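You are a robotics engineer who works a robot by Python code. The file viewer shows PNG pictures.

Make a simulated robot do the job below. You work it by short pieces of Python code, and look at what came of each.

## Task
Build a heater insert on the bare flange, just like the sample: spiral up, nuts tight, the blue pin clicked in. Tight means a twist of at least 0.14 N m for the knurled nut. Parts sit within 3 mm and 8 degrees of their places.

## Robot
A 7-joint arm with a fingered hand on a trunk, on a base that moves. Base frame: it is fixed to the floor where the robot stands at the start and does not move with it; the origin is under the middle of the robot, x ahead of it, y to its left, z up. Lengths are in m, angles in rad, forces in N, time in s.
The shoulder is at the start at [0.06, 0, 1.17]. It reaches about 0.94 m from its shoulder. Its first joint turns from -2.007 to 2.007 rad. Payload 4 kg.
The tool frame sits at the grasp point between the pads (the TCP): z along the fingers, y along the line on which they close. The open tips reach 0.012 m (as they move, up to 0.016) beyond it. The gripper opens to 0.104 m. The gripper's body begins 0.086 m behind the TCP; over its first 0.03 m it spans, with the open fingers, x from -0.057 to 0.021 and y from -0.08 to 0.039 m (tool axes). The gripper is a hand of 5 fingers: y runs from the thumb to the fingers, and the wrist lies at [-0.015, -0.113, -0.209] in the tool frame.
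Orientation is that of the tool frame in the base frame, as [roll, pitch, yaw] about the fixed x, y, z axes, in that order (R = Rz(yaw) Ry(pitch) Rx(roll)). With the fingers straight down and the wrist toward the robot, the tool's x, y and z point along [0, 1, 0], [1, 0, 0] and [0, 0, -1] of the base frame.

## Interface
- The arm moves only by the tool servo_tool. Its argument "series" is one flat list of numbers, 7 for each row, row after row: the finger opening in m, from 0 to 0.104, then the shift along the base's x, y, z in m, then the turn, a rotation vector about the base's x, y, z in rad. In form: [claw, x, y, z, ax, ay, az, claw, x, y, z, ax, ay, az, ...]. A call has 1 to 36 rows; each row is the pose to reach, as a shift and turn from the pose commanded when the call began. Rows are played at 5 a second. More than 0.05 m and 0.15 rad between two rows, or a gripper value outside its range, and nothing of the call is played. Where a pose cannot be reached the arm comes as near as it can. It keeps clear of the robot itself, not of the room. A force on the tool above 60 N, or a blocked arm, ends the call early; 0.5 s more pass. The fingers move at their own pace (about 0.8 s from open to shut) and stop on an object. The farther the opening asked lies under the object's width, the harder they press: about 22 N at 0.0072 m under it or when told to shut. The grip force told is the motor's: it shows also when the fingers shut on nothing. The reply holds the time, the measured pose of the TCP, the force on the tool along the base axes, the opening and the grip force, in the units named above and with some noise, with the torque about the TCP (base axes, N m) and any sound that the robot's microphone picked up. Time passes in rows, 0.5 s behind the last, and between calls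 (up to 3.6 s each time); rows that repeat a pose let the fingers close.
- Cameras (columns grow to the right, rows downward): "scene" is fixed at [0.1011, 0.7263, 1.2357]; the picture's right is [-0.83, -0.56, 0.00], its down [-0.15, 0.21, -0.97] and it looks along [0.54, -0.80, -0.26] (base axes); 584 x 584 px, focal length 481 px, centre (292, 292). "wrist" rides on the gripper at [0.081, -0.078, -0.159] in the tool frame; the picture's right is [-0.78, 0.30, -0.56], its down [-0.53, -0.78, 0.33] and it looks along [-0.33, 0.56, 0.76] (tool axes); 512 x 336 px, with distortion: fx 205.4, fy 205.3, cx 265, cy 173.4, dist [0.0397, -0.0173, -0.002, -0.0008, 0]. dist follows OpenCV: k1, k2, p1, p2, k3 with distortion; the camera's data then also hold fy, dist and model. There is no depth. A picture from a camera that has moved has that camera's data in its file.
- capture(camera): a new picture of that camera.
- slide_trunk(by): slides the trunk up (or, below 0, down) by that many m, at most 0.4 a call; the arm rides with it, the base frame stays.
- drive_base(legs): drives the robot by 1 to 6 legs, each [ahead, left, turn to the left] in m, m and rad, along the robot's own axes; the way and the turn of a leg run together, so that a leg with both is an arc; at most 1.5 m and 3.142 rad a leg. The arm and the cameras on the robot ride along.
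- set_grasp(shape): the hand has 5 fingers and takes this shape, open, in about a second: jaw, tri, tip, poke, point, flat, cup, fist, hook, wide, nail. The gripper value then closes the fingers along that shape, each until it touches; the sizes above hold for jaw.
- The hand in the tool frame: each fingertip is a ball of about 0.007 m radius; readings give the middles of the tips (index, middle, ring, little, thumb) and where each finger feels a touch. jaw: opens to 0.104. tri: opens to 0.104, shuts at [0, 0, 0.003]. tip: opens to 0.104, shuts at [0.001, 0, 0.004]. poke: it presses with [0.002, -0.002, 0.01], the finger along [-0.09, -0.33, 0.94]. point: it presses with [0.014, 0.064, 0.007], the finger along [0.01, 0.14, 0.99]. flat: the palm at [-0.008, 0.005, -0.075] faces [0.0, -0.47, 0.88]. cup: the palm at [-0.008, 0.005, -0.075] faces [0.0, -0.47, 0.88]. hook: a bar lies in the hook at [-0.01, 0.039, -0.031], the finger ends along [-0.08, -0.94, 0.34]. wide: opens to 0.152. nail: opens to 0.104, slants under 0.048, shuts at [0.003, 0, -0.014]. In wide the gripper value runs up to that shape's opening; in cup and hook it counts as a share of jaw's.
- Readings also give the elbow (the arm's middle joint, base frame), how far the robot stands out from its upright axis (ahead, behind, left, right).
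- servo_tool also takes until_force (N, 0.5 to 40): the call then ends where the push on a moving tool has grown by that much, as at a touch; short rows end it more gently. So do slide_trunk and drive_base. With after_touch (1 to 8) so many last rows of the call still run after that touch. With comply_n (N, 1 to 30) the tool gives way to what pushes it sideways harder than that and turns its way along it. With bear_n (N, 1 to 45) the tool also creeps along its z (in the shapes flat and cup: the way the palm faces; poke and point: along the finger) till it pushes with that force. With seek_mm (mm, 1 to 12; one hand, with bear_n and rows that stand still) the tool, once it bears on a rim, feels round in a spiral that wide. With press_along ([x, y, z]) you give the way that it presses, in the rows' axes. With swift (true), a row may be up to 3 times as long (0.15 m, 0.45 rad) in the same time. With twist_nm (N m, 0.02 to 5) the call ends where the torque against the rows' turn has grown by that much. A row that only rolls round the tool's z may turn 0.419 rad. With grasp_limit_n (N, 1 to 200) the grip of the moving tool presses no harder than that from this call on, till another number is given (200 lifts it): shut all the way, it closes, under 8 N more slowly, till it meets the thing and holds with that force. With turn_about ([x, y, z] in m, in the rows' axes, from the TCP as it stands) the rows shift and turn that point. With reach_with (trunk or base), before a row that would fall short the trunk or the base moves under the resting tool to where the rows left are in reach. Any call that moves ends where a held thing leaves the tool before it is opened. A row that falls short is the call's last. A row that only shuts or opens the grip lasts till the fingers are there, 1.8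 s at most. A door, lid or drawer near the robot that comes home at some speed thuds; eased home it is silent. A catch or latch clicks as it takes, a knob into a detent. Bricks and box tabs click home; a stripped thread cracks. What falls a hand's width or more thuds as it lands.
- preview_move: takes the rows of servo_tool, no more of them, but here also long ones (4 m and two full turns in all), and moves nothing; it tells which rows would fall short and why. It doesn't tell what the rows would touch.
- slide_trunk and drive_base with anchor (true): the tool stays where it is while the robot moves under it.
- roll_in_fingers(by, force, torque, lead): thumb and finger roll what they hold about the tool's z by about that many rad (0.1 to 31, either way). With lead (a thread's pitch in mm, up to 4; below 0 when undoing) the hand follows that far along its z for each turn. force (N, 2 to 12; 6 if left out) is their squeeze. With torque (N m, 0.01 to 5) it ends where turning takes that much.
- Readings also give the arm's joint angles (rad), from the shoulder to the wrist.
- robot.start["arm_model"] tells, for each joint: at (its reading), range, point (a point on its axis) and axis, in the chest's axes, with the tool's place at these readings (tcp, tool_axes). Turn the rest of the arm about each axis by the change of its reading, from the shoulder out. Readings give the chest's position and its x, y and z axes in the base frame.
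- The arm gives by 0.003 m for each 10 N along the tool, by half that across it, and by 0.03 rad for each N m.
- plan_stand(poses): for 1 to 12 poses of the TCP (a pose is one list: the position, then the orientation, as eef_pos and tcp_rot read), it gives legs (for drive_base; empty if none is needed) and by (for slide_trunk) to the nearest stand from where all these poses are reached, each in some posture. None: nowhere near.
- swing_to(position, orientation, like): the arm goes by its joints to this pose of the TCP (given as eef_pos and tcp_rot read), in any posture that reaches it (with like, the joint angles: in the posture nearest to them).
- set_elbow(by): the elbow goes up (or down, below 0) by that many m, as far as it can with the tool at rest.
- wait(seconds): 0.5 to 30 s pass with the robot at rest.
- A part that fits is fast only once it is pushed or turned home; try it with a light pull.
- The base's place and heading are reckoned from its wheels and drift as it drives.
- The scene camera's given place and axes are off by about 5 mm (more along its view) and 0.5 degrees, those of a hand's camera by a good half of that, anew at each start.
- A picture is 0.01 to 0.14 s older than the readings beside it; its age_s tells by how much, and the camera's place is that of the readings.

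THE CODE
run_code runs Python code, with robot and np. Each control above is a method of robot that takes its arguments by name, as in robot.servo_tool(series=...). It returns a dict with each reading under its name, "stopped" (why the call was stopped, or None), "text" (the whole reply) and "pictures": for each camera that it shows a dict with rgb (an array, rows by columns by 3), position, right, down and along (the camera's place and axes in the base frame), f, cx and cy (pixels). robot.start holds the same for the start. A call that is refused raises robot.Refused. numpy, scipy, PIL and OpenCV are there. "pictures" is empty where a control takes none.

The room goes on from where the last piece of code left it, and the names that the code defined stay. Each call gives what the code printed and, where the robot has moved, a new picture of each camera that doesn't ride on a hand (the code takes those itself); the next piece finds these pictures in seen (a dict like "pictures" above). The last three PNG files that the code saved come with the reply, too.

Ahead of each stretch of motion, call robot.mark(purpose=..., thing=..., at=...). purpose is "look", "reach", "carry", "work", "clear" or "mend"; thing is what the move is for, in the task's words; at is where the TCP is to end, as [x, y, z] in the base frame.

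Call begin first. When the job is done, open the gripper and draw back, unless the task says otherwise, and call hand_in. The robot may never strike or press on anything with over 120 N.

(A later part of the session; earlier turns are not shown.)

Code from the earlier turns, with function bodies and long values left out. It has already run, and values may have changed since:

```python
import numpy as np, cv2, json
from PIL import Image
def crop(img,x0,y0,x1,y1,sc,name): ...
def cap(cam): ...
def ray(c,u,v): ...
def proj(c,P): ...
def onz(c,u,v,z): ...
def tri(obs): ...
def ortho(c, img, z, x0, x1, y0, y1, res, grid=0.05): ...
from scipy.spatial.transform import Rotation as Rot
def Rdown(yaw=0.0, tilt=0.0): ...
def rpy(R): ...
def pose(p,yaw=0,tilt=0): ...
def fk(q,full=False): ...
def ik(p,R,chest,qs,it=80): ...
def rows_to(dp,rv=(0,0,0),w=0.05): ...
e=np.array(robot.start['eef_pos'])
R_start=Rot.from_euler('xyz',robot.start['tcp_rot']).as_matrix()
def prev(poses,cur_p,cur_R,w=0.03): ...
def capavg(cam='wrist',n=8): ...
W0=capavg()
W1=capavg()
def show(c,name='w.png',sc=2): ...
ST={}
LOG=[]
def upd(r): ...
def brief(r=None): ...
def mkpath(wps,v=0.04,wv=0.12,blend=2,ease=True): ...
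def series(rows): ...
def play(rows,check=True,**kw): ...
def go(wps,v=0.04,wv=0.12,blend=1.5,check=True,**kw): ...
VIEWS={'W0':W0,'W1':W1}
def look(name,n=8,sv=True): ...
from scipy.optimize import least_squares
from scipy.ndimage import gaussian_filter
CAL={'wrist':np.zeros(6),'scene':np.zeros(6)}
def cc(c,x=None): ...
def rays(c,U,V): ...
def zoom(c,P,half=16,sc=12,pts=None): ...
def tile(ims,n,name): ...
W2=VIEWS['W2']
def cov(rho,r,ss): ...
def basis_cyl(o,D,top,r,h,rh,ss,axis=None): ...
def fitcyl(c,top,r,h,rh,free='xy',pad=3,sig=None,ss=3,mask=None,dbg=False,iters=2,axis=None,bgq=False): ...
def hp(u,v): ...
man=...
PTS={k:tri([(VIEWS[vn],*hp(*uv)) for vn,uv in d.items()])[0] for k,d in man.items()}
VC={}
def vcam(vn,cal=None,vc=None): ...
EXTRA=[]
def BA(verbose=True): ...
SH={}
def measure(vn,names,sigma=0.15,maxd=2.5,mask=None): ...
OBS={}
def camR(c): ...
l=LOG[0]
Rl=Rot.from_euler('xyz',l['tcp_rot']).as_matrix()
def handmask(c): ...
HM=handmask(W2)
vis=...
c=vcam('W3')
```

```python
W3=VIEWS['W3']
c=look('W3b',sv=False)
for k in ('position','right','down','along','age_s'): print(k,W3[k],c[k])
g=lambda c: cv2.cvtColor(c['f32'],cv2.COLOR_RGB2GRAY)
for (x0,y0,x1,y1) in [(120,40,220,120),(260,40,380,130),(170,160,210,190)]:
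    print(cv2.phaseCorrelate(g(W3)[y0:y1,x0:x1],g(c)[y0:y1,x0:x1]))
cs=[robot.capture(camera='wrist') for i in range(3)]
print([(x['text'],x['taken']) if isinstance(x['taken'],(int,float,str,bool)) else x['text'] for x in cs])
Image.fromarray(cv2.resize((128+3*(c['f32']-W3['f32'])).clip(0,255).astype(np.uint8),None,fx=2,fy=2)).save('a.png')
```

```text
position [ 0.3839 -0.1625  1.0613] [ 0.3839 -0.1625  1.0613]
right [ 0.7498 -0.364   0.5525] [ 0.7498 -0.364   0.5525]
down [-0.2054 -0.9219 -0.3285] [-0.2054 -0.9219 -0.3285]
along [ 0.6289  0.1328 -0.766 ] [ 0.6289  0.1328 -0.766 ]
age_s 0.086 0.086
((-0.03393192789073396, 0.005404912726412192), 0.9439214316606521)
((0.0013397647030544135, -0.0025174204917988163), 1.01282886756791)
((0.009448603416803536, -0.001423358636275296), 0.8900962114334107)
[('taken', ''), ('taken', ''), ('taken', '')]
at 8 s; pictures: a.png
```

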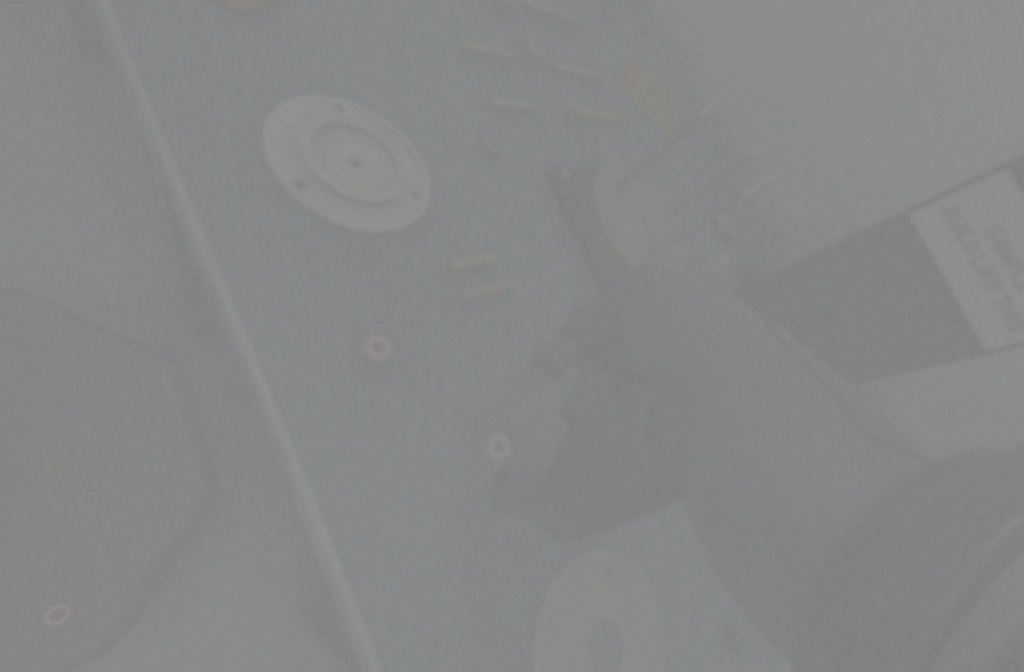

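```python
del VIEWS['W3b']
for k in list(OBS):
    if k[1]=='W3': del OBS[k]
for k,uv in dict(whC=(499,446),pinkF=(378,348),green1=(494,146),green2=(742,641),pinkD=(574,106),pinkC=(757,216),whB=(723,260),wc=(356,162),wh1=(340,108),wh2=(301,185),wh3=(417,196),fc=(645,219),heater=(728,226),scr1=(567,174)).items():
    OBS[(k,'W3')]=(np.array(hp(*uv)),0.4)
VC.clear();CAL['wrist']=np.zeros(6);CAL['scene']=np.zeros(6)
BA()
def measure_seed(vn,names,sigma=0.15,mask=None):
    c=vcam(vn);vis=[]
    for k in names:
        uv0=OBS[(k,vn)][0]; f=fitcyl(c,onz(c,*uv0,PTS[k][2]),*SH[k],pad=2 if SH[k][1]==0 and SH[k][2]==0 else 3,mask=mask)
        if f is None: continue
        OBS[(k,vn)]=(f['uv'],sigma);v=f['vis'].copy();cv2.putText(v,'%s %.1f %.0f'%(k,np.linalg.norm(f['uv']-uv0),f['rms']),(2,12),0,0.45,(255,255,0),1);vis.append(v)
    return vis
vis=measure_seed('W3',[k for k,v in OBS if v=='W3'],mask=HM)
BA()
tile([cv2.resize(v,None,fx=.6,fy=.6,interpolation=cv2.INTER_AREA) for v in vis],5,'a.png')
for k in PTS: print(k,PTS[k])
c=vcam('W3');tile([zoom(c,c['tp'],45,10,pts=c['tp']+np.array(c['tips'])@c['tR'].T)],1,'c.png')
```

```text
wrist [ 5.1051  0.3476  1.9275  3.0754 -0.0213 -2.1043] +- [1.7885 1.2538 2.5343 2.4101 1.6756 2.2057]
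scene [ 9.3984  1.1303  0.2206  2.5955 -2.5047 -0.719 ]
S0 16 med 0.10 [] [0. 0. 0. 0. 0. 0.]
W0 18 med 0.07 [] [ 0.4 -2.4 -0.   0.  -0.2  0.7]
W1 18 med 0.08 [('scr2', 0.51)] [-0.   0.2  0.2  0.6 -0.1  0.8]
W2 16 med 0.07 [] [ 0.  -0.1 -0.3 -0.3  1.  -0.5]
W3 14 med 0.40 [] [ 0.   0.   0.1  0.2 -0.5 -0.1]
wrist [ 4.7032  0.1805  1.3782  1.8008  0.8801 -2.4756] +- [1.7281 1.1978 2.4094 2.1715 1.6691 2.0841]
scene [ 8.1299  2.1956  0.3102  3.7533 -0.7092 -1.9797]
S0 16 med 0.10 [('green2', 0.93)] [0. 0. 0. 0. 0. 0.]
W0 18 med 0.09 [] [ 0.6 -2.2  0.   0.1 -0.2  1.5]
W1 18 med 0.08 [('scr2', 0.51)] [-0.   0.2  0.2  1.  -0.1  1.4]
W2 16 med 0.10 [] [-0.  -0.2 -0.3 -0.3  1.3  0. ]
W3 14 med 0.10 [] [ 0.   0.   0.1  0.1 -1.  -1. ]
whC [ 0.4973 -0.1763  0.8784]
pinkF [ 0.4586 -0.1108  0.8703]
green1 [0.5886 0.0218 0.8657]
green2 [ 0.6271 -0.3575  0.866 ]
pinkD [0.6995 0.0737 0.8699]
pinkE [ 0.7078 -0.1782  0.8714]
pinkC [ 0.9758 -0.0423  0.8711]
whB [ 0.8194 -0.0959  0.8785]
wc [ 0.4838 -0.0002  0.8618]
wh1 [0.486  0.0355 0.8618]
wh2 [ 0.4516 -0.0163  0.8617]
wh3 [ 0.5139 -0.02    0.8616]
fc [ 0.7062 -0.0522  0.8816]
heater [ 0.9016 -0.0498  0.8642]
steel [ 0.5275 -0.299   0.8597]
pin [ 0.5843 -0.1725  0.9586]
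scr1 [ 0.6457 -0.0026  0.8715]
scr2 [ 0.6552 -0.112   0.8714]
at 8 s; pictures: a.png, c.png
```

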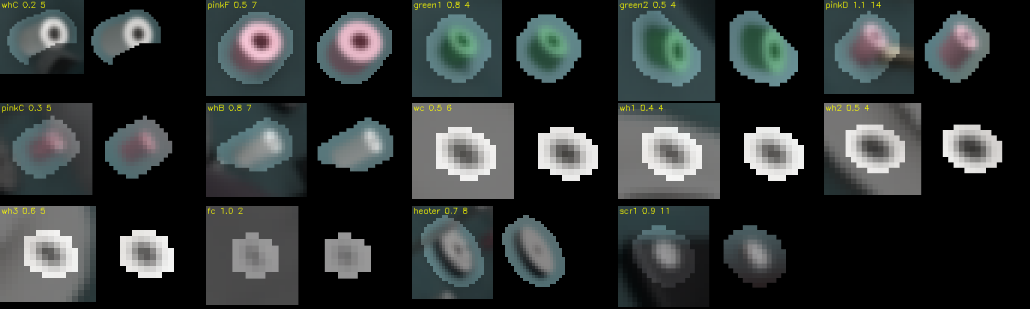

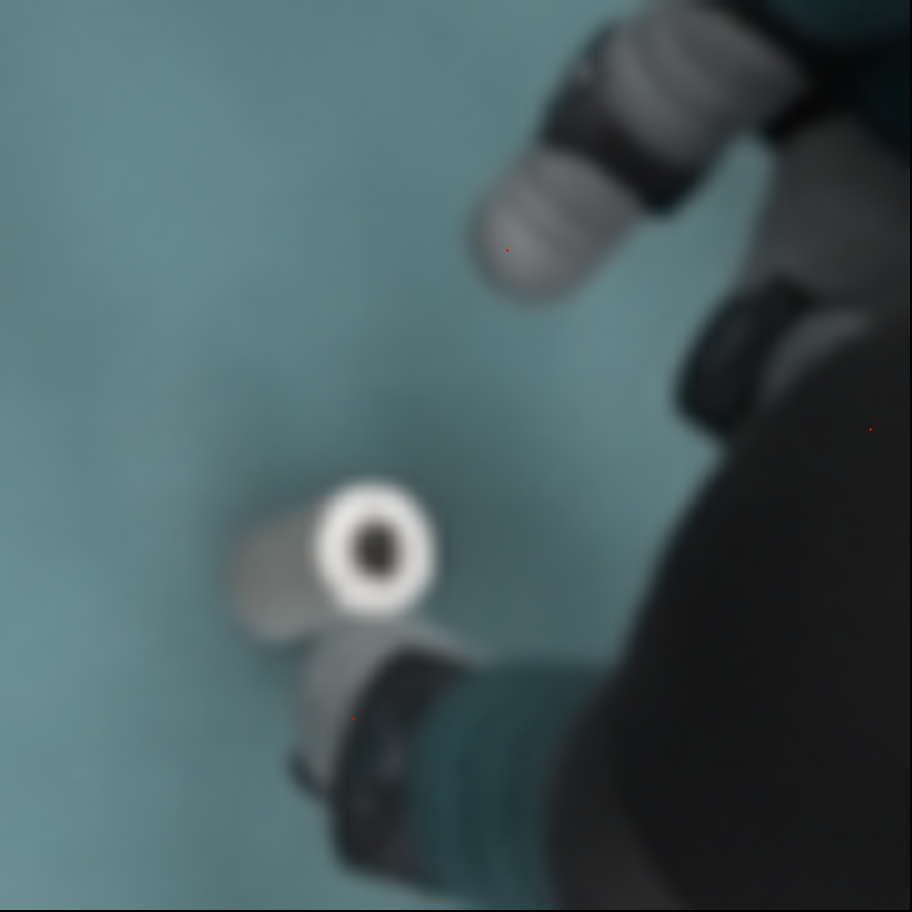

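```python
for i in range(2):
    r=upd(robot.wait(seconds=0.5)); brief(); c=look('W3_%d'%i,sv=False)
    print(c['position'],c['along'],c['tR'].T@(c['position']-c['tp']), Rot.from_matrix(c['tR'].T@camR(c)).as_rotvec(),r['fingertips'][0],r['fingertips'][4],r['joint angles'],r['chest position'])
    for (x0,y0,x1,y1) in [(120,40,220,120),(260,40,380,130),(170,160,210,190)]:
        print('   ',cv2.phaseCorrelate(g(W3)[y0:y1,x0:x1].copy(),g(c)[y0:y1,x0:x1].copy()))
```

```text
t 8.0 p [0.495, -0.1695, 0.9013] yaw 0.749 z [-0.0041 -0.0038 -1.    ] F [0.2, 0.2, -0.1] T [-0.01, 0.03, -0.01] w 0.0307 g 0.0 stop None ['mean force: [-0.06, 0.27, 0.08]']
[ 0.384  -0.1624  1.0614] [ 0.6287  0.1324 -0.7662] [ 0.0808 -0.0773 -0.1597] [-0.669   0.671   2.5077] [0.0001, 0.0237, 0.0037] [-0.0015, -0.0247, 0.0035] [0.99, 0.696, 0.164, 2.103, 1.012, 0.644, -2.529] [0.1361, -0.0006, 1.1701]
    ((0.28361727959696736, 0.09453680247002438), 0.942199604511261)
    ((0.3702410639399929, 0.43691527187380785), 1.02435707366025)
    ((0.044520732212326664, -0.0663928420693285), 0.9840316434701284)
t 8.5 p [0.495, -0.1694, 0.9013] yaw 0.749 z [-0.0041 -0.0038 -1.    ] F [0.2, 0.3, 0.1] T [0.0, 0.02, 0.0] w 0.0307 g 0.0 stop None ['mean force: [0.2, 0.02, -0.18]']
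[ 0.384  -0.1624  1.0615] [ 0.6288  0.1322 -0.7662] [ 0.0807 -0.0774 -0.1598] [-0.6692  0.671   2.508 ] [0.0001, 0.0237, 0.0037] [-0.0015, -0.0247, 0.0035] [0.991, 0.696, 0.164, 2.103, 1.012, 0.644, -2.529] [0.1361, -0.0006, 1.1701]
    ((0.23374683328997747, 0.02739790521009411), 0.9620536050796509)
    ((0.28986509762899004, 0.38958366087599927), 1.0089503046318338)
    ((-0.11107611796911243, -0.03072752097958542), 0.9748411186536153)
at 9 s; pictures: scene
```

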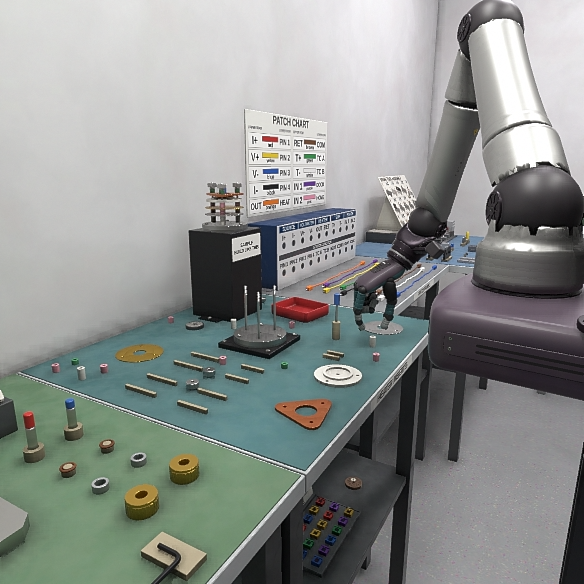

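```python
from scipy.ndimage import map_coordinates
TM=np.array([0.081,-0.078,-0.160]); RM=Rot.from_rotvec([-0.672,0.670,2.506]).as_matrix()
def toolpose(c):
    """tool pose as the camera's own data give it"""
    R=camR(c)@RM.T; return np.array(c['position'])-R@TM,R
TOOLCAM=dict(W2); TOOLCAM.update(position=TM,right=RM[:,0],down=RM[:,1],along=RM[:,2])
def edgecircle(c,uv,r0,a0,a1,n=15):
    I=c['f32'][...,0]-0.5*c['f32'][...,1]-0.5*c['f32'][...,2]; uv=np.array(uv,float)
    for it in range(3):
        pts=[]
        for a in np.linspace(a0,a1,n):
            t=np.arange(r0-3,r0+3,0.1);d=np.array([np.cos(a),np.sin(a)]);p=uv+t[:,None]*d
            v=map_coordinates(gaussian_filter(I,0.5),[p[:,1],p[:,0]],order=3);k=np.argmax(np.abs(np.gradient(v)));pts.append(p[k])
        pts=np.array(pts);s=least_squares(lambda x:np.linalg.norm(pts-x[:2],axis=1)-x[2],np.r_[uv,r0],loss='soft_l1',f_scale=.2);uv=s.x[:2];r0=s.x[2]
    return uv,r0,np.std(s.fun)
for vn in ('W2','W3','W3_0','W3_1'):
    print(vn,edgecircle(VIEWS[vn],(266,190.5),6.3,np.radians(45),np.radians(215)),proj(cc(TOOLCAM),VIEWS[vn]['tips'][0]),proj(TOOLCAM,VIEWS[vn]['tips'][0]))
tipuv=edgecircle(VIEWS['W3_1'],(266,190.5),6.3,np.radians(45),np.radians(215))[0]
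EXTRA[:]=[lambda cal,P:(proj(cc(TOOLCAM,cal['wrist']),[0.0001,0.0237,0.0037])[0]-tipuv)/0.5]
ks=[k for k,v in OBS if v=='W3']
for k in ks: OBS[(k,'W3_1')]=OBS.pop((k,'W3'))
measure_seed('W3_1',ks,mask=HM)
BA()
for k in PTS: print(k,PTS[k])
for vn in ('W2','W3_1'):
    p,R=toolpose(VIEWS[vn]);print(vn,p,VIEWS[vn]['tp'],R[:,2],VIEWS[vn]['tR'][:,2])
```

```text
W2 (array([265.2622, 191.1451]), np.float64(6.721759912640476), np.float64(0.03512156769225607)) [[262.1657 192.0385]] [[267.0504 191.7287]]
W3 (array([265.3694, 191.1022]), np.float64(6.746709127091413), np.float64(0.08299836284901413)) [[262.1657 192.0385]] [[267.0504 191.7287]]
W3_0 (array([265.2183, 191.0729]), np.float64(6.742674764494105), np.float64(0.03626404661488441)) [[262.1657 192.0385]] [[267.0504 191.7287]]
W3_1 (array([265.359 , 190.9177]), np.float64(6.855721772813771), np.float64(0.07426396513206264)) [[262.1657 192.0385]] [[267.0504 191.7287]]
wrist [ 2.0336  1.5884  5.7375  1.1411 -0.7027 -2.1706] +- [0.5313 0.6144 1.0485 2.0826 1.5018 2.0275]
scene [ 6.4957  4.7392  0.9711  1.0814  0.5404 -2.5475]
S0 16 med 0.12 [('green2', 1.06)] [0. 0. 0. 0. 0. 0.]
W0 18 med 0.09 [] [ 0.7 -1.9  0.1  0.1 -0.2  0.1]
W1 18 med 0.06 [('scr2', 0.51)] [ 0.   0.2  0.2  1.  -0.1  0.2]
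W2 16 med 0.09 [] [-0.1 -0.2 -0.4 -0.2  1.3 -0.9]
W3_1 14 med 0.09 [] [ 0.1  0.   0.1  0.  -1.1  0.6]
whC [ 0.4974 -0.1761  0.873 ]
pinkF [ 0.4588 -0.1106  0.865 ]
green1 [0.5889 0.022  0.8603]
green2 [ 0.6266 -0.3576  0.8604]
pinkD [0.7001 0.0737 0.8643]
pinkE [ 0.7081 -0.1783  0.8654]
pinkC [ 0.9766 -0.0426  0.8648]
whB [ 0.82   -0.0961  0.8724]
wc [ 0.484  -0.0001  0.8566]
wh1 [0.4863 0.0357 0.8567]
wh2 [ 0.4519 -0.0161  0.8566]
wh3 [ 0.5141 -0.0198  0.8564]
fc [ 0.7067 -0.0521  0.8757]
heater [ 0.9024 -0.0501  0.8581]
steel [ 0.5274 -0.2988  0.854 ]
pin [ 0.5845 -0.1725  0.953 ]
scr1 [ 0.6463 -0.0025  0.8656]
scr2 [ 0.6555 -0.112   0.8657]
W2 [ 0.4989 -0.1693  0.986 ] [ 0.4997 -0.1702  0.9848] [ 0.0016 -0.0001 -1.    ] [-0.0006  0.001  -1.    ]
W3_1 [ 0.4953 -0.169   0.9009] [ 0.495  -0.1694  0.9013] [-0.0058 -0.0018 -1.    ] [-0.0041 -0.0038 -1.    ]
at 9 s; pictures: none, as the robot has not moved
```

```python
ZT=0.851
def offs(c):
    """reading minus camera-derived tool position, for this posture"""
    return c['tp']-toolpose(c)[0]
c=VIEWS['W3_1']; f=fitcyl(cc(c),PTS['whC'],*SH['whC'],mask=HM); print(f['top'],offs(c))
tg_=f['top'].copy(); tg_[2]=ZT+0.017; tg_+=offs(c)
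R_=Rdown(0.75)
rows=mkpath([(tg_+[0,0,0.018],R_,0.034,0.02),(tg_,R_,0.034,0.015)],blend=1)
rows+=[(tg_,R_,0.0)]
play(rows,grasp_limit_n=10)
print(ST['r']['text'])
c=look('W4',sv=False); tile([zoom(cc(c),c['tp'],45,10,pts=toolpose(c)[0]+np.array(c['tips'])@toolpose(c)[1].T)],1,'c.png')
```

```text
[ 0.4972 -0.1761  0.873 ] [-0.0003 -0.0004  0.0004]
t 11.5 p [0.4971, -0.1769, 0.8677] yaw 0.750 z [ 0.0033  0.0017 -1.    ] F [-0.1, -0.4, 0.4] T [0.0, 0.01, 0.01] w 0.0085 g 10.2 stop None ['touch: [[0.0005, 0.0054, 0.0042], -, -, -, [-0.0004, -0.0059, 0.0036]]', "joints allow a turn about the tool's z of: [0.349, -2.967]"]
time_s: 11.5
eef_pos: [0.4971, -0.1769, 0.8677]
tcp_rot: [3.138, 0.001, 2.321]
wrist_force: [-0.1, -0.4, 0.4]
wrist_torque: [0.0, 0.01, 0.01]
gripper_width: 0.0085
grasp_force: 10.2
shape: tip
fingertips: [[0.0007, 0.0112, 0.0046], [-0.0089, -0.0032, -0.0544], [-0.0249, -0.0081, -0.0609], [-0.0365, -0.0081, -0.0665], [-0.0002, -0.0108, 0.0015]]
touch: [[0.0005, 0.0054, 0.0042], -, -, -, [-0.0004, -0.0059, 0.0036]]
joint angles: [1.026, 0.812, 0.185, 2.058, 1.045, 0.602, -2.615]
elbow: [0.3274, -0.2199, 1.4136]
joints allow a turn about the tool's z of: [0.349, -2.967]
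trunk travel left (down, up): [-0.75, 0.24]
robot x, y, heading: [0.1359, -0.0012, 0.004]
stands out: [0.42, 0.276, 0.276, 0.327]
chest position: [0.1361, -0.0007, 1.1701]
chest axes: [[1.0, 0.0003, -0.0009], [-0.0003, 1.0, 0.0005], [0.0009, -0.0005, 1.0]]
at 11 s; pictures: scene, c.png
```

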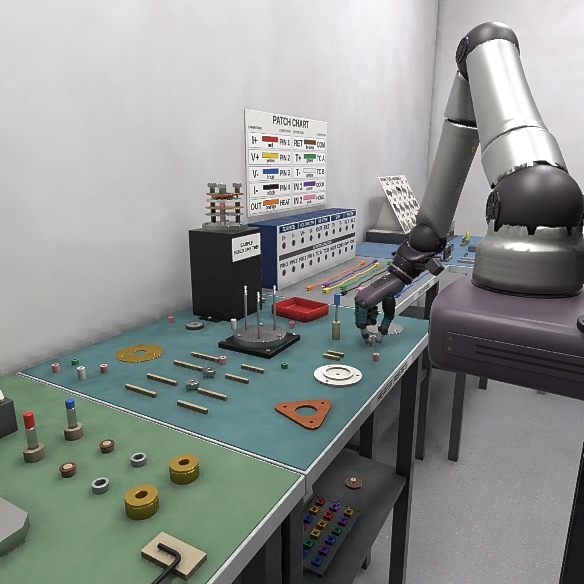

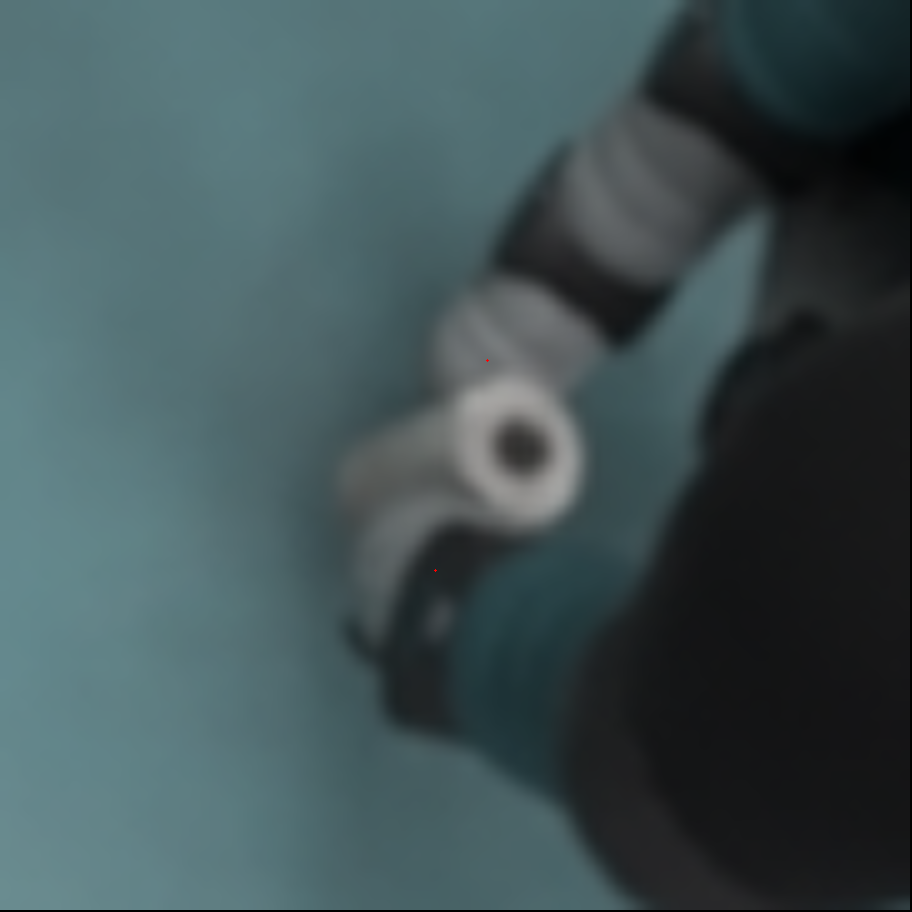

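```python
rodpx=dict(rodL=dict(W1=(266,43),W2=(416,34),W3_1=(728,92),S0=(516,585)),rodB=dict(W1=(327,43),W2=(487,35),W3_1=(779,138),S0=(491,572)),rodR=dict(W1=(331,91),W2=(504,107),W3_1=(773,177),S0=(549,572)))
vis=[]
for k,d in rodpx.items():
    PTS[k],res=tri([(vcam(vn),*hp(*uv)) for vn,uv in d.items()]);print(k,PTS[k],np.array(res))
    for vn in ('W1','W2'):
        f=fitcyl(vcam(vn),PTS[k],0.002,0.02,0,free='xyh',pad=2);print('   ',vn,f['top'],f['h'],f['rms']);vis.append(f['vis'])
tile(vis,4,'a.png')
cen=np.mean([PTS[k] for k in rodpx],0);print(cen,[(np.linalg.norm(PTS[k]-cen),np.degrees(np.arctan2(*(PTS[k]-cen)[1::-1]))) for k in rodpx])
print([np.linalg.norm(PTS[k]-PTS['wc']) for k in ('wh1','wh2','wh3')])
```

```text
rodL [ 0.6853 -0.0233  0.9756] [0.0014 0.0004 0.0005 0.0007]
    W1 [ 0.6844 -0.0245  0.9756] 0.018139460582636078 4.5977273938739
    W2 [ 0.6858 -0.0235  0.9756] 0.0188638334500383 7.8145257369165355
rodB [ 0.7409 -0.0502  0.9759] [0.001  0.0008 0.0002 0.0003]
    W1 [ 0.7399 -0.0508  0.9759] 0.017662467750109722 5.36646317557152
    W2 [ 0.7423 -0.05    0.9759] 0.019366803989804424 6.700250822849513
rodR [ 0.6894 -0.0854  0.9763] [0.0016 0.0014 0.0002 0.0003]
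    W1 [ 0.6886 -0.0862  0.9763] 0.017739109554873334 4.603521807843681
    W2 [ 0.6896 -0.0853  0.9763] 0.01867498867067041 8.47321677896805
[ 0.7052 -0.053   0.9759] [(np.float64(0.035731719502154015), np.float64(123.81647795597972)), (np.float64(0.03582234319882897), np.float64(4.428052542831104)), (np.float64(0.03610818388616077), np.float64(-116.00380618135881))]
[np.float64(0.035820800966122904), np.float64(0.03592687821093299), np.float64(0.035965155503920376)]
at 11 s; pictures: a.png
```

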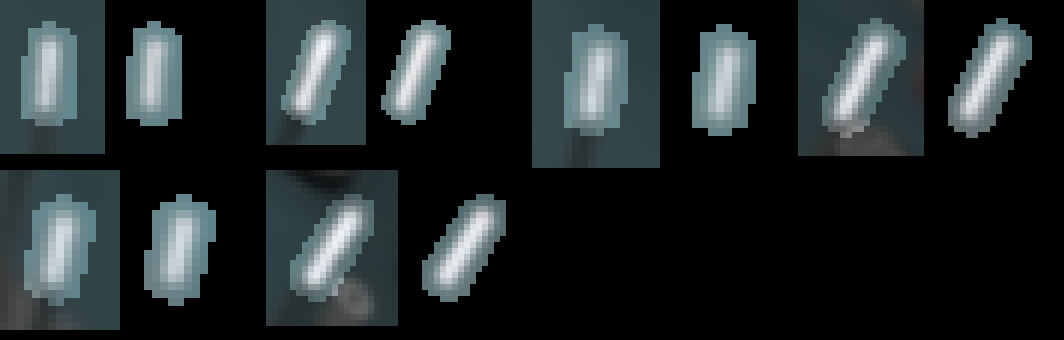

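```python
robot.mark(purpose='carry',thing='white spacer',at=[0.741,-0.050,0.965])
p=ST['p'].copy()
go([(p+[0,0,0.03],None,None,0.02),((0.515,-0.16,1.0),Rdown(0.55),None),((0.70,-0.07,1.02),Rdown(0),None),((0.7413,-0.050,1.007),Rdown(0),None,0.02),((0.7413,-0.050,1.007),None,None)],v=0.045)
print(ST['r']['fingertips'])
c=look('W5'); tile([zoom(cc(c),c['tp'],45,10,pts=[PTS[k] for k in rodpx]),zoom(cc(c),(0.92,-0.187,1.13),45,10)],2,'c.png')
```

```text
t 14.6 p [0.7413, -0.0483, 1.0076] yaw 0.008 z [ 0.0026  0.     -1.    ] F [0.3, 0.2, 0.0] T [0.03, 0.03, -0.01] w 0.008 g 9.7 stop None ['touch: [[0.0006, 0.0055, 0.0039], -, -, -, [0.0011, -0.0054, 0.0027]]', "joints allow a turn about the tool's z of: [3.142, -3.142]"]
[[0.0011, 0.0097, 0.0039], [-0.0083, -0.0025, -0.058], [-0.0241, -0.0054, -0.0659], [-0.0365, -0.006, -0.0702], [0.0007, -0.0106, 0.0034]]
at 15 s; pictures: scene, w.png, c.png
```

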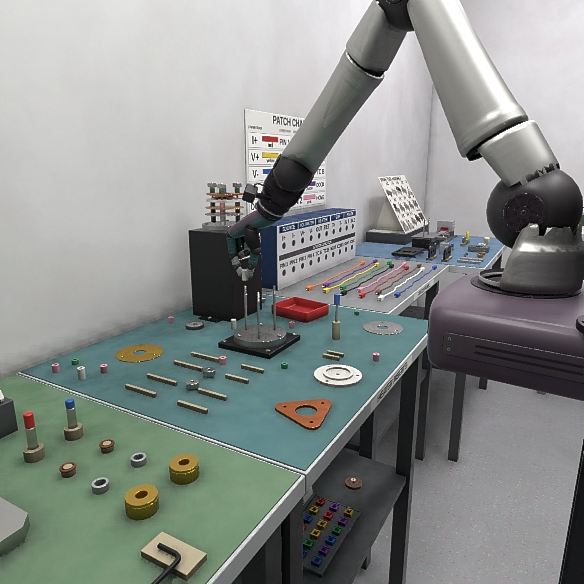

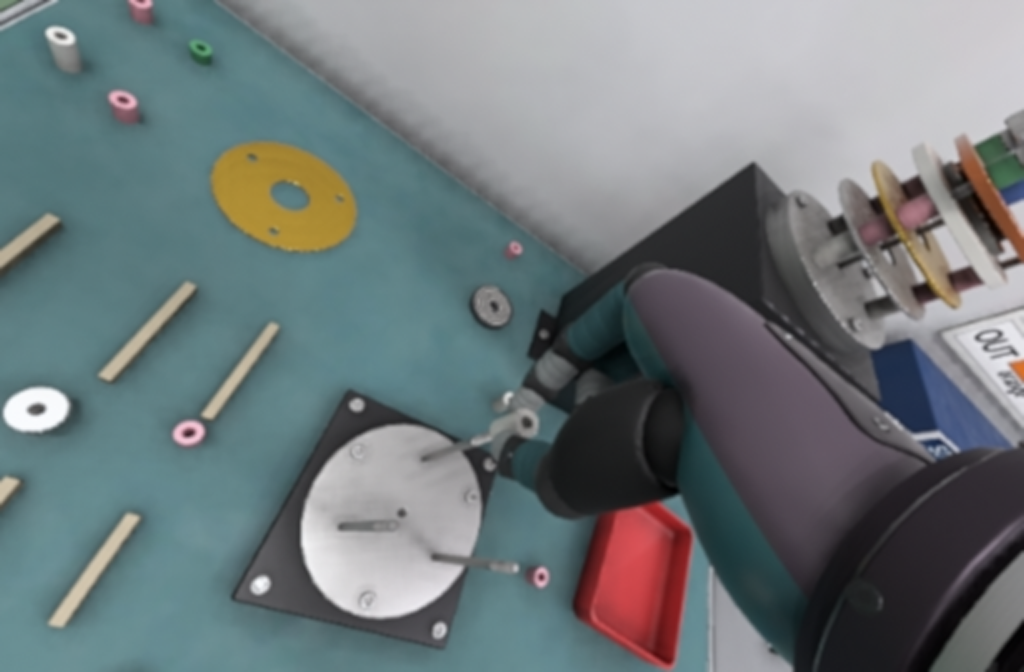

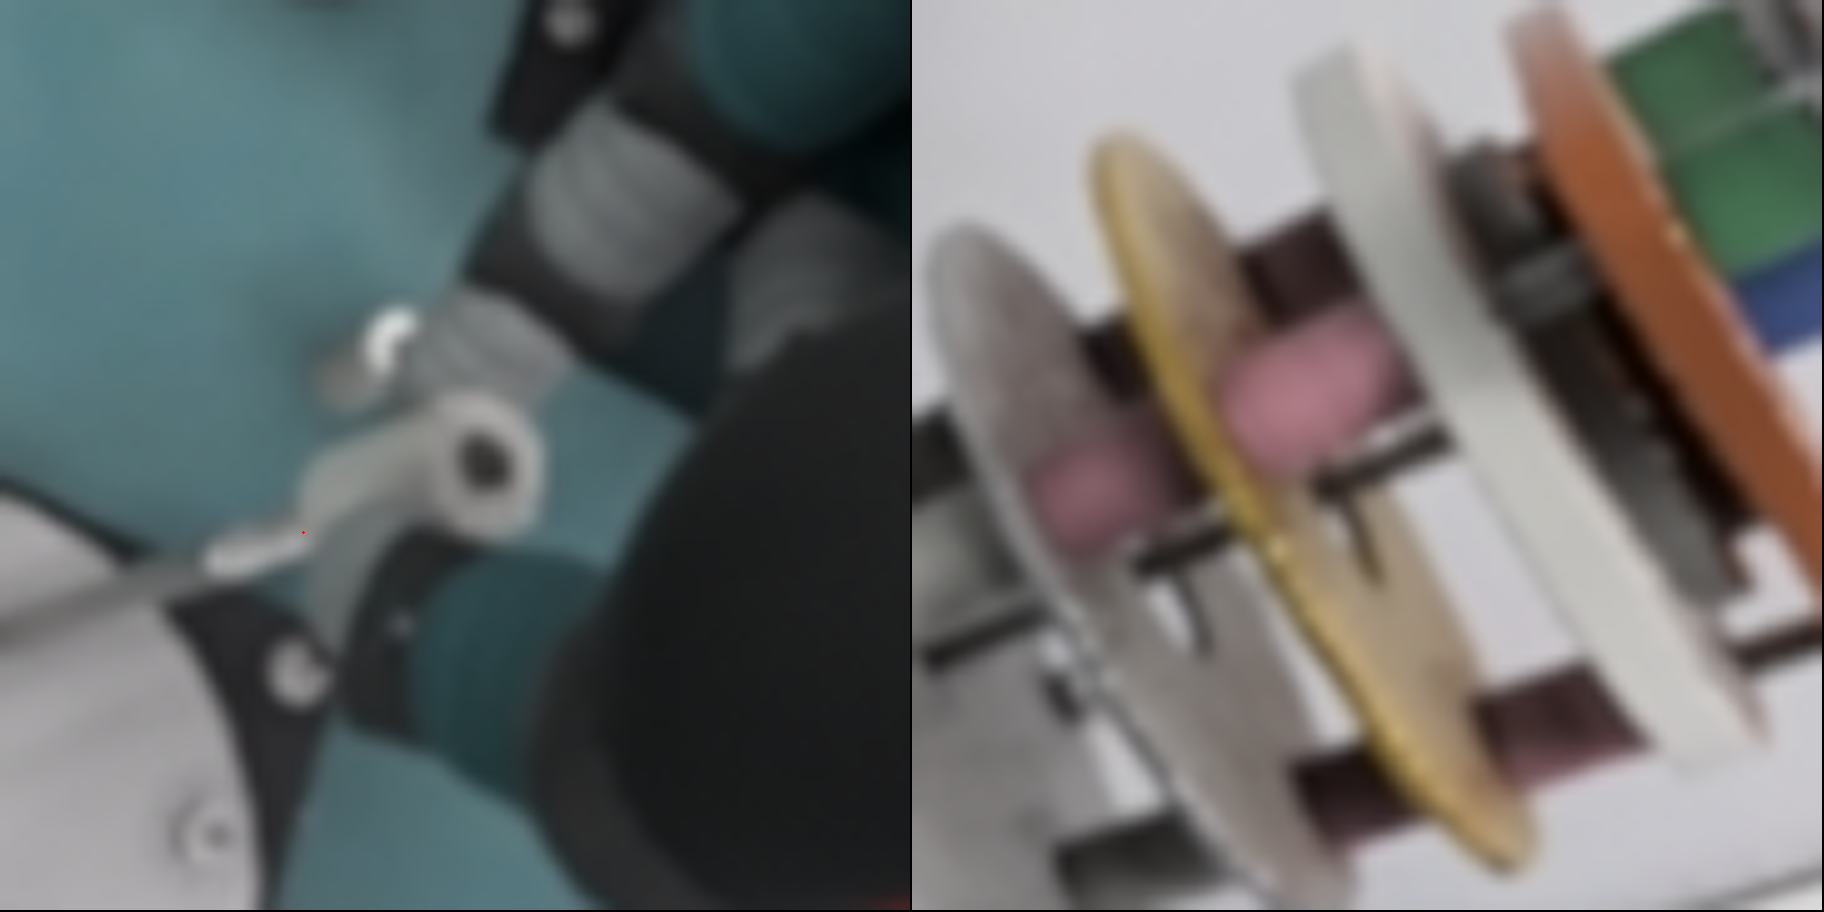

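```python
def seed(k,d,shape,z=None):
    for vn,uv in d.items(): OBS[(k,vn)]=(np.array(hp(*uv)),0.6)
    SH[k]=shape
    PTS[k]=tri([(vcam(vn),*hp(*uv)) for vn,uv in d.items()])[0]
seed('whA',dict(S0=(163,735),W5=(61,35)),SH['whC'])
seed('pinkB',dict(S0=(208,731),W5=(123,99),W3_1=(617,13)),SH['pinkF'])
seed('greenA',dict(S0=(150,719),W5=(200,47),W3_1=(648,30)),SH['green1'])
seed('pinkA',dict(S0=(111,730),W5=(140,3)),SH['pinkF'])
seed('gold',dict(S0=(280,705),W5=(290,194),W3_1=(652,94)),(0.048,0,0.0125))
seed('nut1',dict(S0=(418,739),W5=(37,409),W1=(106,21),W3_1=(537,47)),(0.012,0.007,0.003))
for k,uv in dict(pinkC=(515,247),heater=(494,306),pinkD=(189,433),pinkE=(541,576),fc=(401,513),scr1=(260,585),scr2=(439,630)).items(): OBS[(k,'W5')]=(np.array(hp(*uv)),0.6)
vis=[]
vis+=measure_seed('W5',['whA','pinkB','greenA','gold','nut1','pinkC','heater','pinkD','pinkE','fc','scr1','scr2'])
vis+=measure_seed('S0',['whA','pinkB','greenA','pinkA','gold','nut1'],0.25)
vis+=measure_seed('W3_1',['pinkB','greenA','gold','nut1'])
vis+=measure_seed('W1',['nut1'])
c=vcam('W4'); show(c,'w.png')
vis+=measure('W4',['pinkF','green1','green2','wc','wh1','wh2','wh3','scr1','gold','pinkD'],mask=HM)
tile([cv2.resize(v,None,fx=.6,fy=.6,interpolation=cv2.INTER_AREA) for v in vis],7,'a.png')
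BA()
for k in PTS: print(k,PTS[k])
```

```text
wrist [ 2.0743  0.6887  6.415  -1.6    -1.4977  1.7733] +- [0.5225 0.5618 1.1486 1.0045 1.2564 1.13  ]
scene [1.7843 4.3246 3.9563 0.3763 4.7789 0.5546]
S0 22 med 0.14 [('green2', 1.24)] [0. 0. 0. 0. 0. 0.]
W0 18 med 0.09 [] [ 0.4 -1.3  0.1  0.1 -0.5 -0.3]
W1 19 med 0.07 [('scr2', 0.54)] [-0.   0.2  0.2  0.7 -0.1  0. ]
W2 16 med 0.09 [] [ 0.2 -0.3 -0.4 -0.5  0.7 -1.8]
W3_1 18 med 0.10 [] [ 0.5 -0.2  0.1  0.2 -3.3 -0.4]
W5 13 med 0.08 [] [-0.1  0.   0.1  0.3  0.2  0.5]
W4 4 med 0.29 [('pinkD', 0.46)] [-1.6  0.4 -0.1 -0.2  0.5  1.5]
whC [ 0.4982 -0.1758  0.8723]
pinkF [ 0.4599 -0.11    0.8645]
green1 [0.5908 0.0218 0.8599]
green2 [ 0.6264 -0.3579  0.8598]
pinkD [0.7015 0.0726 0.8645]
pinkE [ 0.709  -0.1791  0.8646]
pinkC [ 0.9776 -0.0448  0.8646]
whB [ 0.8207 -0.0975  0.8721]
wc [0.4857 0.0004 0.8563]
wh1 [0.4881 0.0361 0.8564]
wh2 [ 0.4534 -0.0155  0.8562]
wh3 [ 0.5156 -0.0196  0.856 ]
fc [ 0.7068 -0.0533  0.8763]
heater [ 0.9034 -0.0519  0.8579]
steel [ 0.5278 -0.2988  0.8529]
pin [ 0.5854 -0.1729  0.9524]
scr1 [ 0.6483 -0.0027  0.865 ]
scr2 [ 0.6564 -0.1125  0.8653]
rodL [ 0.6853 -0.0233  0.9756]
rodB [ 0.7409 -0.0502  0.9759]
rodR [ 0.6894 -0.0854  0.9763]
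whA [0.8686 0.2677 0.872 ]
pinkB [0.8603 0.2266 0.8644]
greenA [0.9401 0.2353 0.8603]
pinkA [0.9385 0.2754 0.8639]
gold [0.8804 0.1287 0.8523]
nut1 [0.6834 0.1297 0.8638]
at 15 s; pictures: w.png, a.png
```

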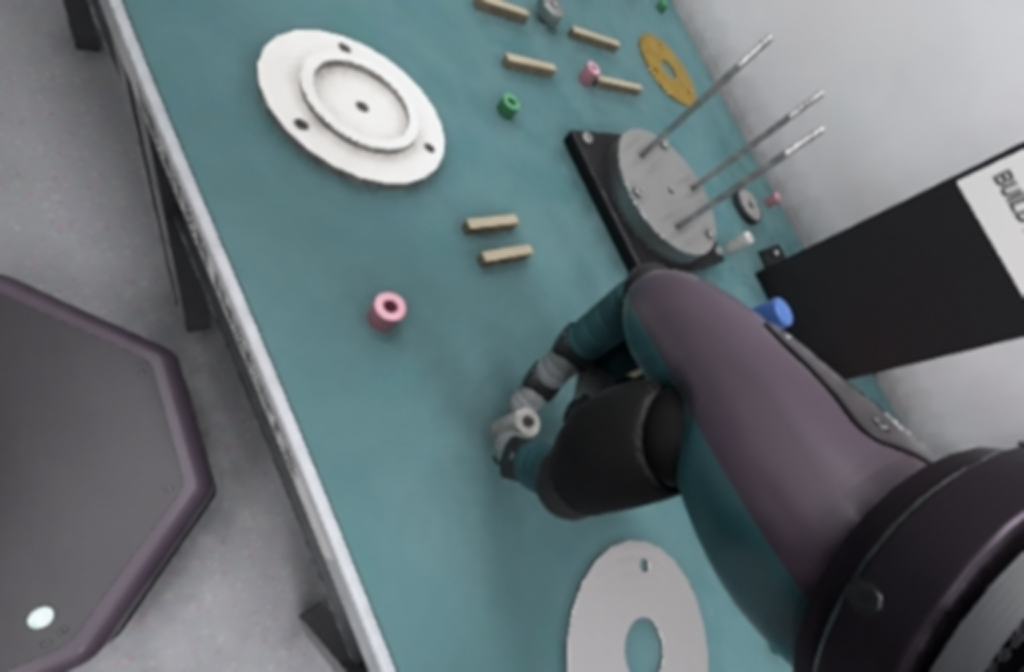

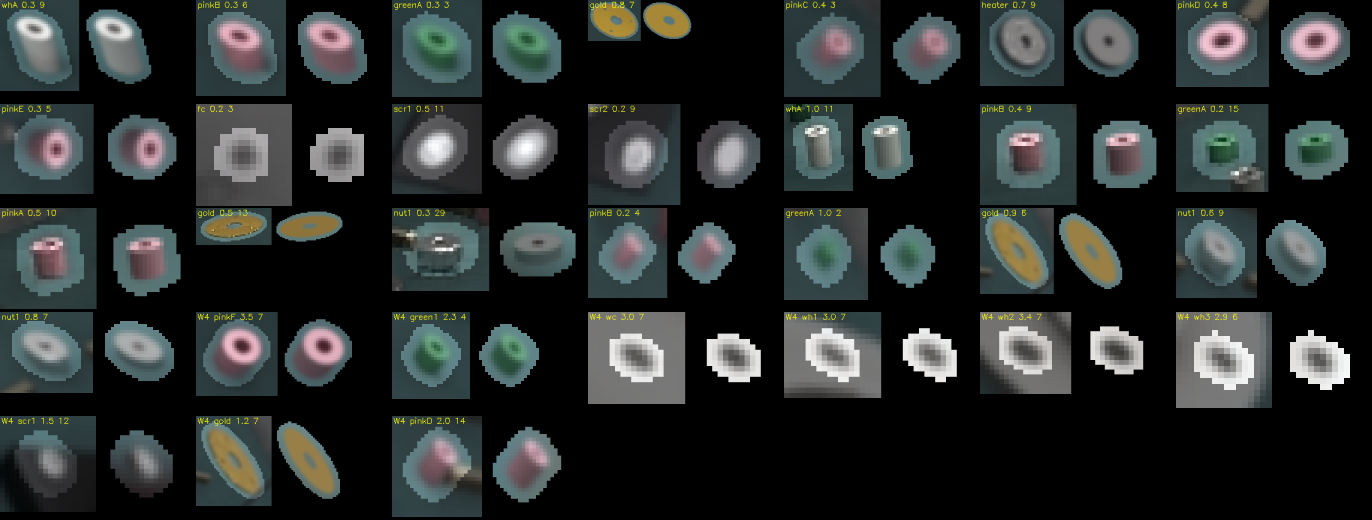

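```python
import inspect
VPRI=np.r_[[.0012]*3,[.003]*3]
def BA(verbose=True,views=None):
    cnt={}
    for k,vn in OBS: cnt[k]=cnt.get(k,0)+1
    names=sorted(k for k in cnt if cnt[k]>=2); vns=sorted({vn for k,vn in OBS if k in names and not vn.startswith('S')})
    x0=np.r_[CAL['wrist'],CAL['scene'],np.concatenate([VC.get(v,np.zeros(6)) for v in vns]),np.concatenate([PTS[k] for k in names])]
    byv={}
    for (k,vn),(uv,s) in OBS.items():
        if k in names: byv.setdefault(vn,[]).append((names.index(k),uv,s,k))
    arr={vn:([a[0] for a in l],np.array([a[1] for a in l]),np.array([a[2] for a in l])[:,None]) for vn,l in byv.items()}
    def unpack(x): return {'wrist':x[:6],'scene':x[6:12]},{v:x[12+6*i:18+6*i] for i,v in enumerate(vns)},x[12+6*len(vns):].reshape(-1,3)
    def F(x):
        cal,vc,P=unpack(x);res=[]
        for vn,(ii,uv,s) in arr.items():
            res.append(((proj(vcam(vn,cal,vc),P[ii])-uv)/s).ravel())
        res.append(cal['wrist']/np.r_[[.003]*3,[.006]*3]);res.append(cal['scene']/np.r_[.005,.005,.01,[.009]*3])
        for v in vns: res.append(vc[v]/(VPRI*(np.array([2,2,1,1,1,2]) if v=='W0' else 1)))
        D=dict(zip(names,P))
        for g_ in EXTRA: res.append(np.atleast_1d(g_(cal,D)))
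        return np.concatenate(res)
    s=least_squares(F,x0,x_scale=1e-3,loss='soft_l1',f_scale=2,max_nfev=30)
    cal,vc,P=unpack(s.x);CAL.update(cal);VC.update(vc);PTS.update(zip(names,P))
    C=np.sqrt(np.diag(np.linalg.inv(s.jac.T@s.jac)))
    print('wrist',CAL['wrist']*1e3,'+-',C[:6]*1e3);print('scene',CAL['scene']*1e3)
    for vn,l in byv.items():
        e=proj(vcam(vn),P[[a[0] for a in l]])-np.array([a[1] for a in l]); n=np.linalg.norm(e,axis=1)
        if verbose: print(vn,len(l),'med %.2f'%np.median(n),[(a[3],round(float(x),2)) for a,x in zip(l,n) if x>3*a[2]],(VC.get(vn,np.zeros(6))*1e3).round(1))
def truetool(vn):
    c=vcam(vn);t=cc(TOOLCAM);R=camR(c)@camR(t).T;return c['position']-R@t['position'],R
def cmpv(vns):
    for vn in vns:
        c=VIEWS[vn];p,R=truetool(vn);p2,R2=toolpose(c)
        print(vn,'true-reading',((p-c['tp'])*1e3).round(1),(Rot.from_matrix(R@c['tR'].T).as_rotvec()*1e3).round(1),' true-camdata',((p-p2)*1e3).round(1),(Rot.from_matrix(R@R2.T).as_rotvec()*1e3).round(1))
W1['tp']=np.array(LOG[0]['eef_pos']);W1['tR']=Rl;W0['tp']=e.copy();W0['tR']=R_start
def same(keys,s): return lambda cal,P: (lambda z:(z-z.mean())/s)(np.array([P[k][2] for k in keys if k in P]))
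EXTRA[1:]=[same(['pinkA','pinkB','pinkC','pinkD','pinkE','pinkF'],.0003),same(['whA','whB','whC'],.0003),same(['green1','green2','greenA'],.0003),same(['wc','wh1','wh2','wh3'],.0002)]
measure('W4',['pinkF','green1','wc','wh1','wh2','wh3','scr1','gold','pinkD','whB','heater','fc'],maxd=4,mask=HM)
BA();cmpv(['W1','W2','W3_1','W4','W5'])
for k in PTS: print(k,PTS[k])
```

```text
wrist [ 1.9295  0.5958  4.367  -1.9547 -0.648   0.9414] +- [0.6006 0.6651 2.2267 2.0345 1.9012 2.3905]
scene [3.1546 3.3876 3.242  0.7359 4.323  0.4726]
S0 22 med 0.14 [('green2', 1.28)] [0. 0. 0. 0. 0. 0.]
W0 18 med 0.09 [] [ 0.4 -1.7  0.3  0.3 -0.7 -0.3]
W1 19 med 0.07 [('scr2', 0.56)] [ 0.1  0.2  0.9 -0.1  0.4  0. ]
W2 16 med 0.07 [] [ 0.3 -0.8 -0.4 -0.1  1.1 -1.8]
W3_1 18 med 0.10 [] [ 0.7  0.1  0.1  0.6 -2.7 -0.1]
W5 13 med 0.09 [] [-0.1 -0.7  0.1  2.2  1.1  1.4]
W4 12 med 0.10 [('scr1', 0.62)] [-1.1  2.1 -0.8 -0.8  0.2  0.2]
W1 true-reading [ 0.4 -0.7  1. ] [-0.8  1.1 -0.6]  true-camdata [0.1 0.2 0.9] [-0.1  0.4  0. ]
W2 true-reading [-0.5  0.1  0.8] [-1.2 -1.1 -0.1]  true-camdata [ 0.3 -0.8 -0.4] [-0.1  1.1 -1.8]
W3_1 true-reading [ 1.1  0.6 -0.3] [ 2.6 -1.  -0.8]  true-camdata [0.7 0.1 0.1] [ 0.6 -2.7 -0.1]
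W4 true-reading [0.4 0.6 0.4] [ 1.4  0.1 -2.2]  true-camdata [-1.1  2.1 -0.8] [-0.8  0.2  0.2]
W5 true-reading [-0.7 -1.  -0.9] [ 1.5 -1.  -1.3]  true-camdata [-0.1 -0.7  0.1] [2.2 1.1 1.4]
whC [ 0.4972 -0.1758  0.8738]
pinkF [ 0.4588 -0.11    0.866 ]
green1 [0.5894 0.0218 0.8616]
green2 [ 0.6255 -0.3579  0.8615]
pinkD [0.7001 0.0726 0.866 ]
pinkE [ 0.7079 -0.179   0.8662]
pinkC [ 0.9763 -0.0446  0.8661]
whB [ 0.8194 -0.0973  0.8738]
wc [0.4845 0.0004 0.8578]
wh1 [0.487  0.0362 0.8579]
wh2 [ 0.4523 -0.0154  0.8578]
wh3 [ 0.5144 -0.0196  0.8578]
fc [ 0.7056 -0.0533  0.878 ]
heater [ 0.902  -0.0518  0.8595]
steel [ 0.5269 -0.2988  0.8545]
pin [ 0.5843 -0.1727  0.954 ]
scr1 [ 0.647  -0.0027  0.8666]
scr2 [ 0.6551 -0.1125  0.867 ]
rodL [ 0.6853 -0.0233  0.9756]
rodB [ 0.7409 -0.0502  0.9759]
rodR [ 0.6894 -0.0854  0.9763]
whA [0.867  0.2679 0.8738]
pinkB [0.8588 0.2268 0.866 ]
greenA [0.9387 0.2357 0.8618]
pinkA [0.9366 0.2756 0.8659]
gold [0.879  0.1289 0.8537]
nut1 [0.682  0.1296 0.8653]
at 15 s; pictures: none, as the robot has not moved
```

```python
def ringpts(ctr,r,n=40,axis=None):
    a=np.linspace(0,2*np.pi,n,endpoint=False);P=np.stack([np.cos(a)*r,np.sin(a)*r,0*a],1)
    if axis is not None: P=P@Rot.align_vectors([axis],[[0,0,1]])[0].as_matrix().T
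    return P+ctr
def linefit_rod(c,xy,z0,z1,n=25,half=5):
    """lateral pixel offsets of a rod's centre line from the predicted line"""
    zs=np.linspace(z0,z1,n);uv=proj(c,np.c_[np.tile(xy,(n,1)),zs]);d=np.gradient(uv,axis=0);d/=np.linalg.norm(d,axis=1)[:,None];nn=np.c_[-d[:,1],d[:,0]]
    t=np.linspace(-half,half,41);out=[]
    for p,m in zip(uv,nn):
        q=p+t[:,None]*m;v=np.stack([map_coordinates(c['f32'][...,k],[q[:,1],q[:,0]],order=1) for k in range(3)],1)
        bg=v[:3].mean(0)+(v[-3:].mean(0)-v[:3].mean(0))*((t+half)/(2*half))[:,None];w=np.linalg.norm(v-bg,axis=1);w=np.clip(w-0.3*w.max(),0,None)
        out.append((w*t).sum()/w.sum())
    return np.array(out)
def rodxy(center,ang,k): 
    a=ang+{'B':0,'L':2*np.pi/3,'R':-2*np.pi/3}[k]; return np.array(center[:2])+0.036*np.array([np.cos(a),np.sin(a)])
FC=PTS['fc'].copy();FA=np.radians(4.1)
for vn in ('W1','W2','W3_1','W4','W5'):
    print(vn,[ (k,np.round(np.median(linefit_rod(vcam(vn),rodxy(FC,FA,k),0.935,0.972 if vn!='W5' else 0.965,half=4 if vn!='W5' else 5)),2)) for k in 'BLR'])
c=vcam('W5');p5,R5=truetool('W5')
f=fitcyl(c,onz(c,*hp(527,423),p5[2]+0.0058),0.0068,0,0.0027,pad=1,free='xyr');print(f['top'],f['r'],R5.T@(f['top']-p5))
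c4=vcam('W4');p4,R4=truetool('W4');f4=fitcyl(c4,onz(c4,*hp(527,423),PTS['whC'][2]),0.0068,0,0.0027,pad=1,free='xyr');print(f4['top'],f4['r'],R4.T@(f4['top']-p4))
pts=np.vstack([ringpts(f['top'],0.0068),ringpts(f['top']-[0,0,.022],0.0068)]+[np.c_[np.tile(rodxy(FC,FA,k),(11,1)),np.linspace(.878,.978,11)] for k in 'BLR'])
S=capavg('scene',12);VIEWS['S5']=S
tile([zoom(c,f['top']-[0,0,.02],28,15,pts=pts),zoom(cc(S),f['top']-[0,0,.02],21,20,pts=pts[::4])],2,'a.png')
tile([zoom(c,(0.70,-0.055,0.93),70,7,pts=pts)],1,'b.png')
```

```text
W1 [('B', np.float64(0.03)), ('L', np.float64(0.22)), ('R', np.float64(0.33))]
W2 [('B', np.float64(-0.01)), ('L', np.float64(0.2)), ('R', np.float64(0.2))]
W3_1 [('B', np.float64(0.07)), ('L', np.float64(-0.07)), ('R', np.float64(0.24))]
W4 [('B', np.float64(0.12)), ('L', np.float64(0.3)), ('R', np.float64(0.25))]
W5 [('B', np.float64(0.6)), ('L', np.float64(-0.08)), ('R', np.float64(0.03))]
[ 0.7398 -0.0491  1.0125] 0.006582480964698093 [ 0.0001 -0.0008 -0.0058]
[ 0.4977 -0.1764  0.8738] 0.006681023212001876 [-0.0003  0.0001 -0.0057]
at 15 s; pictures: a.png, b.png
```

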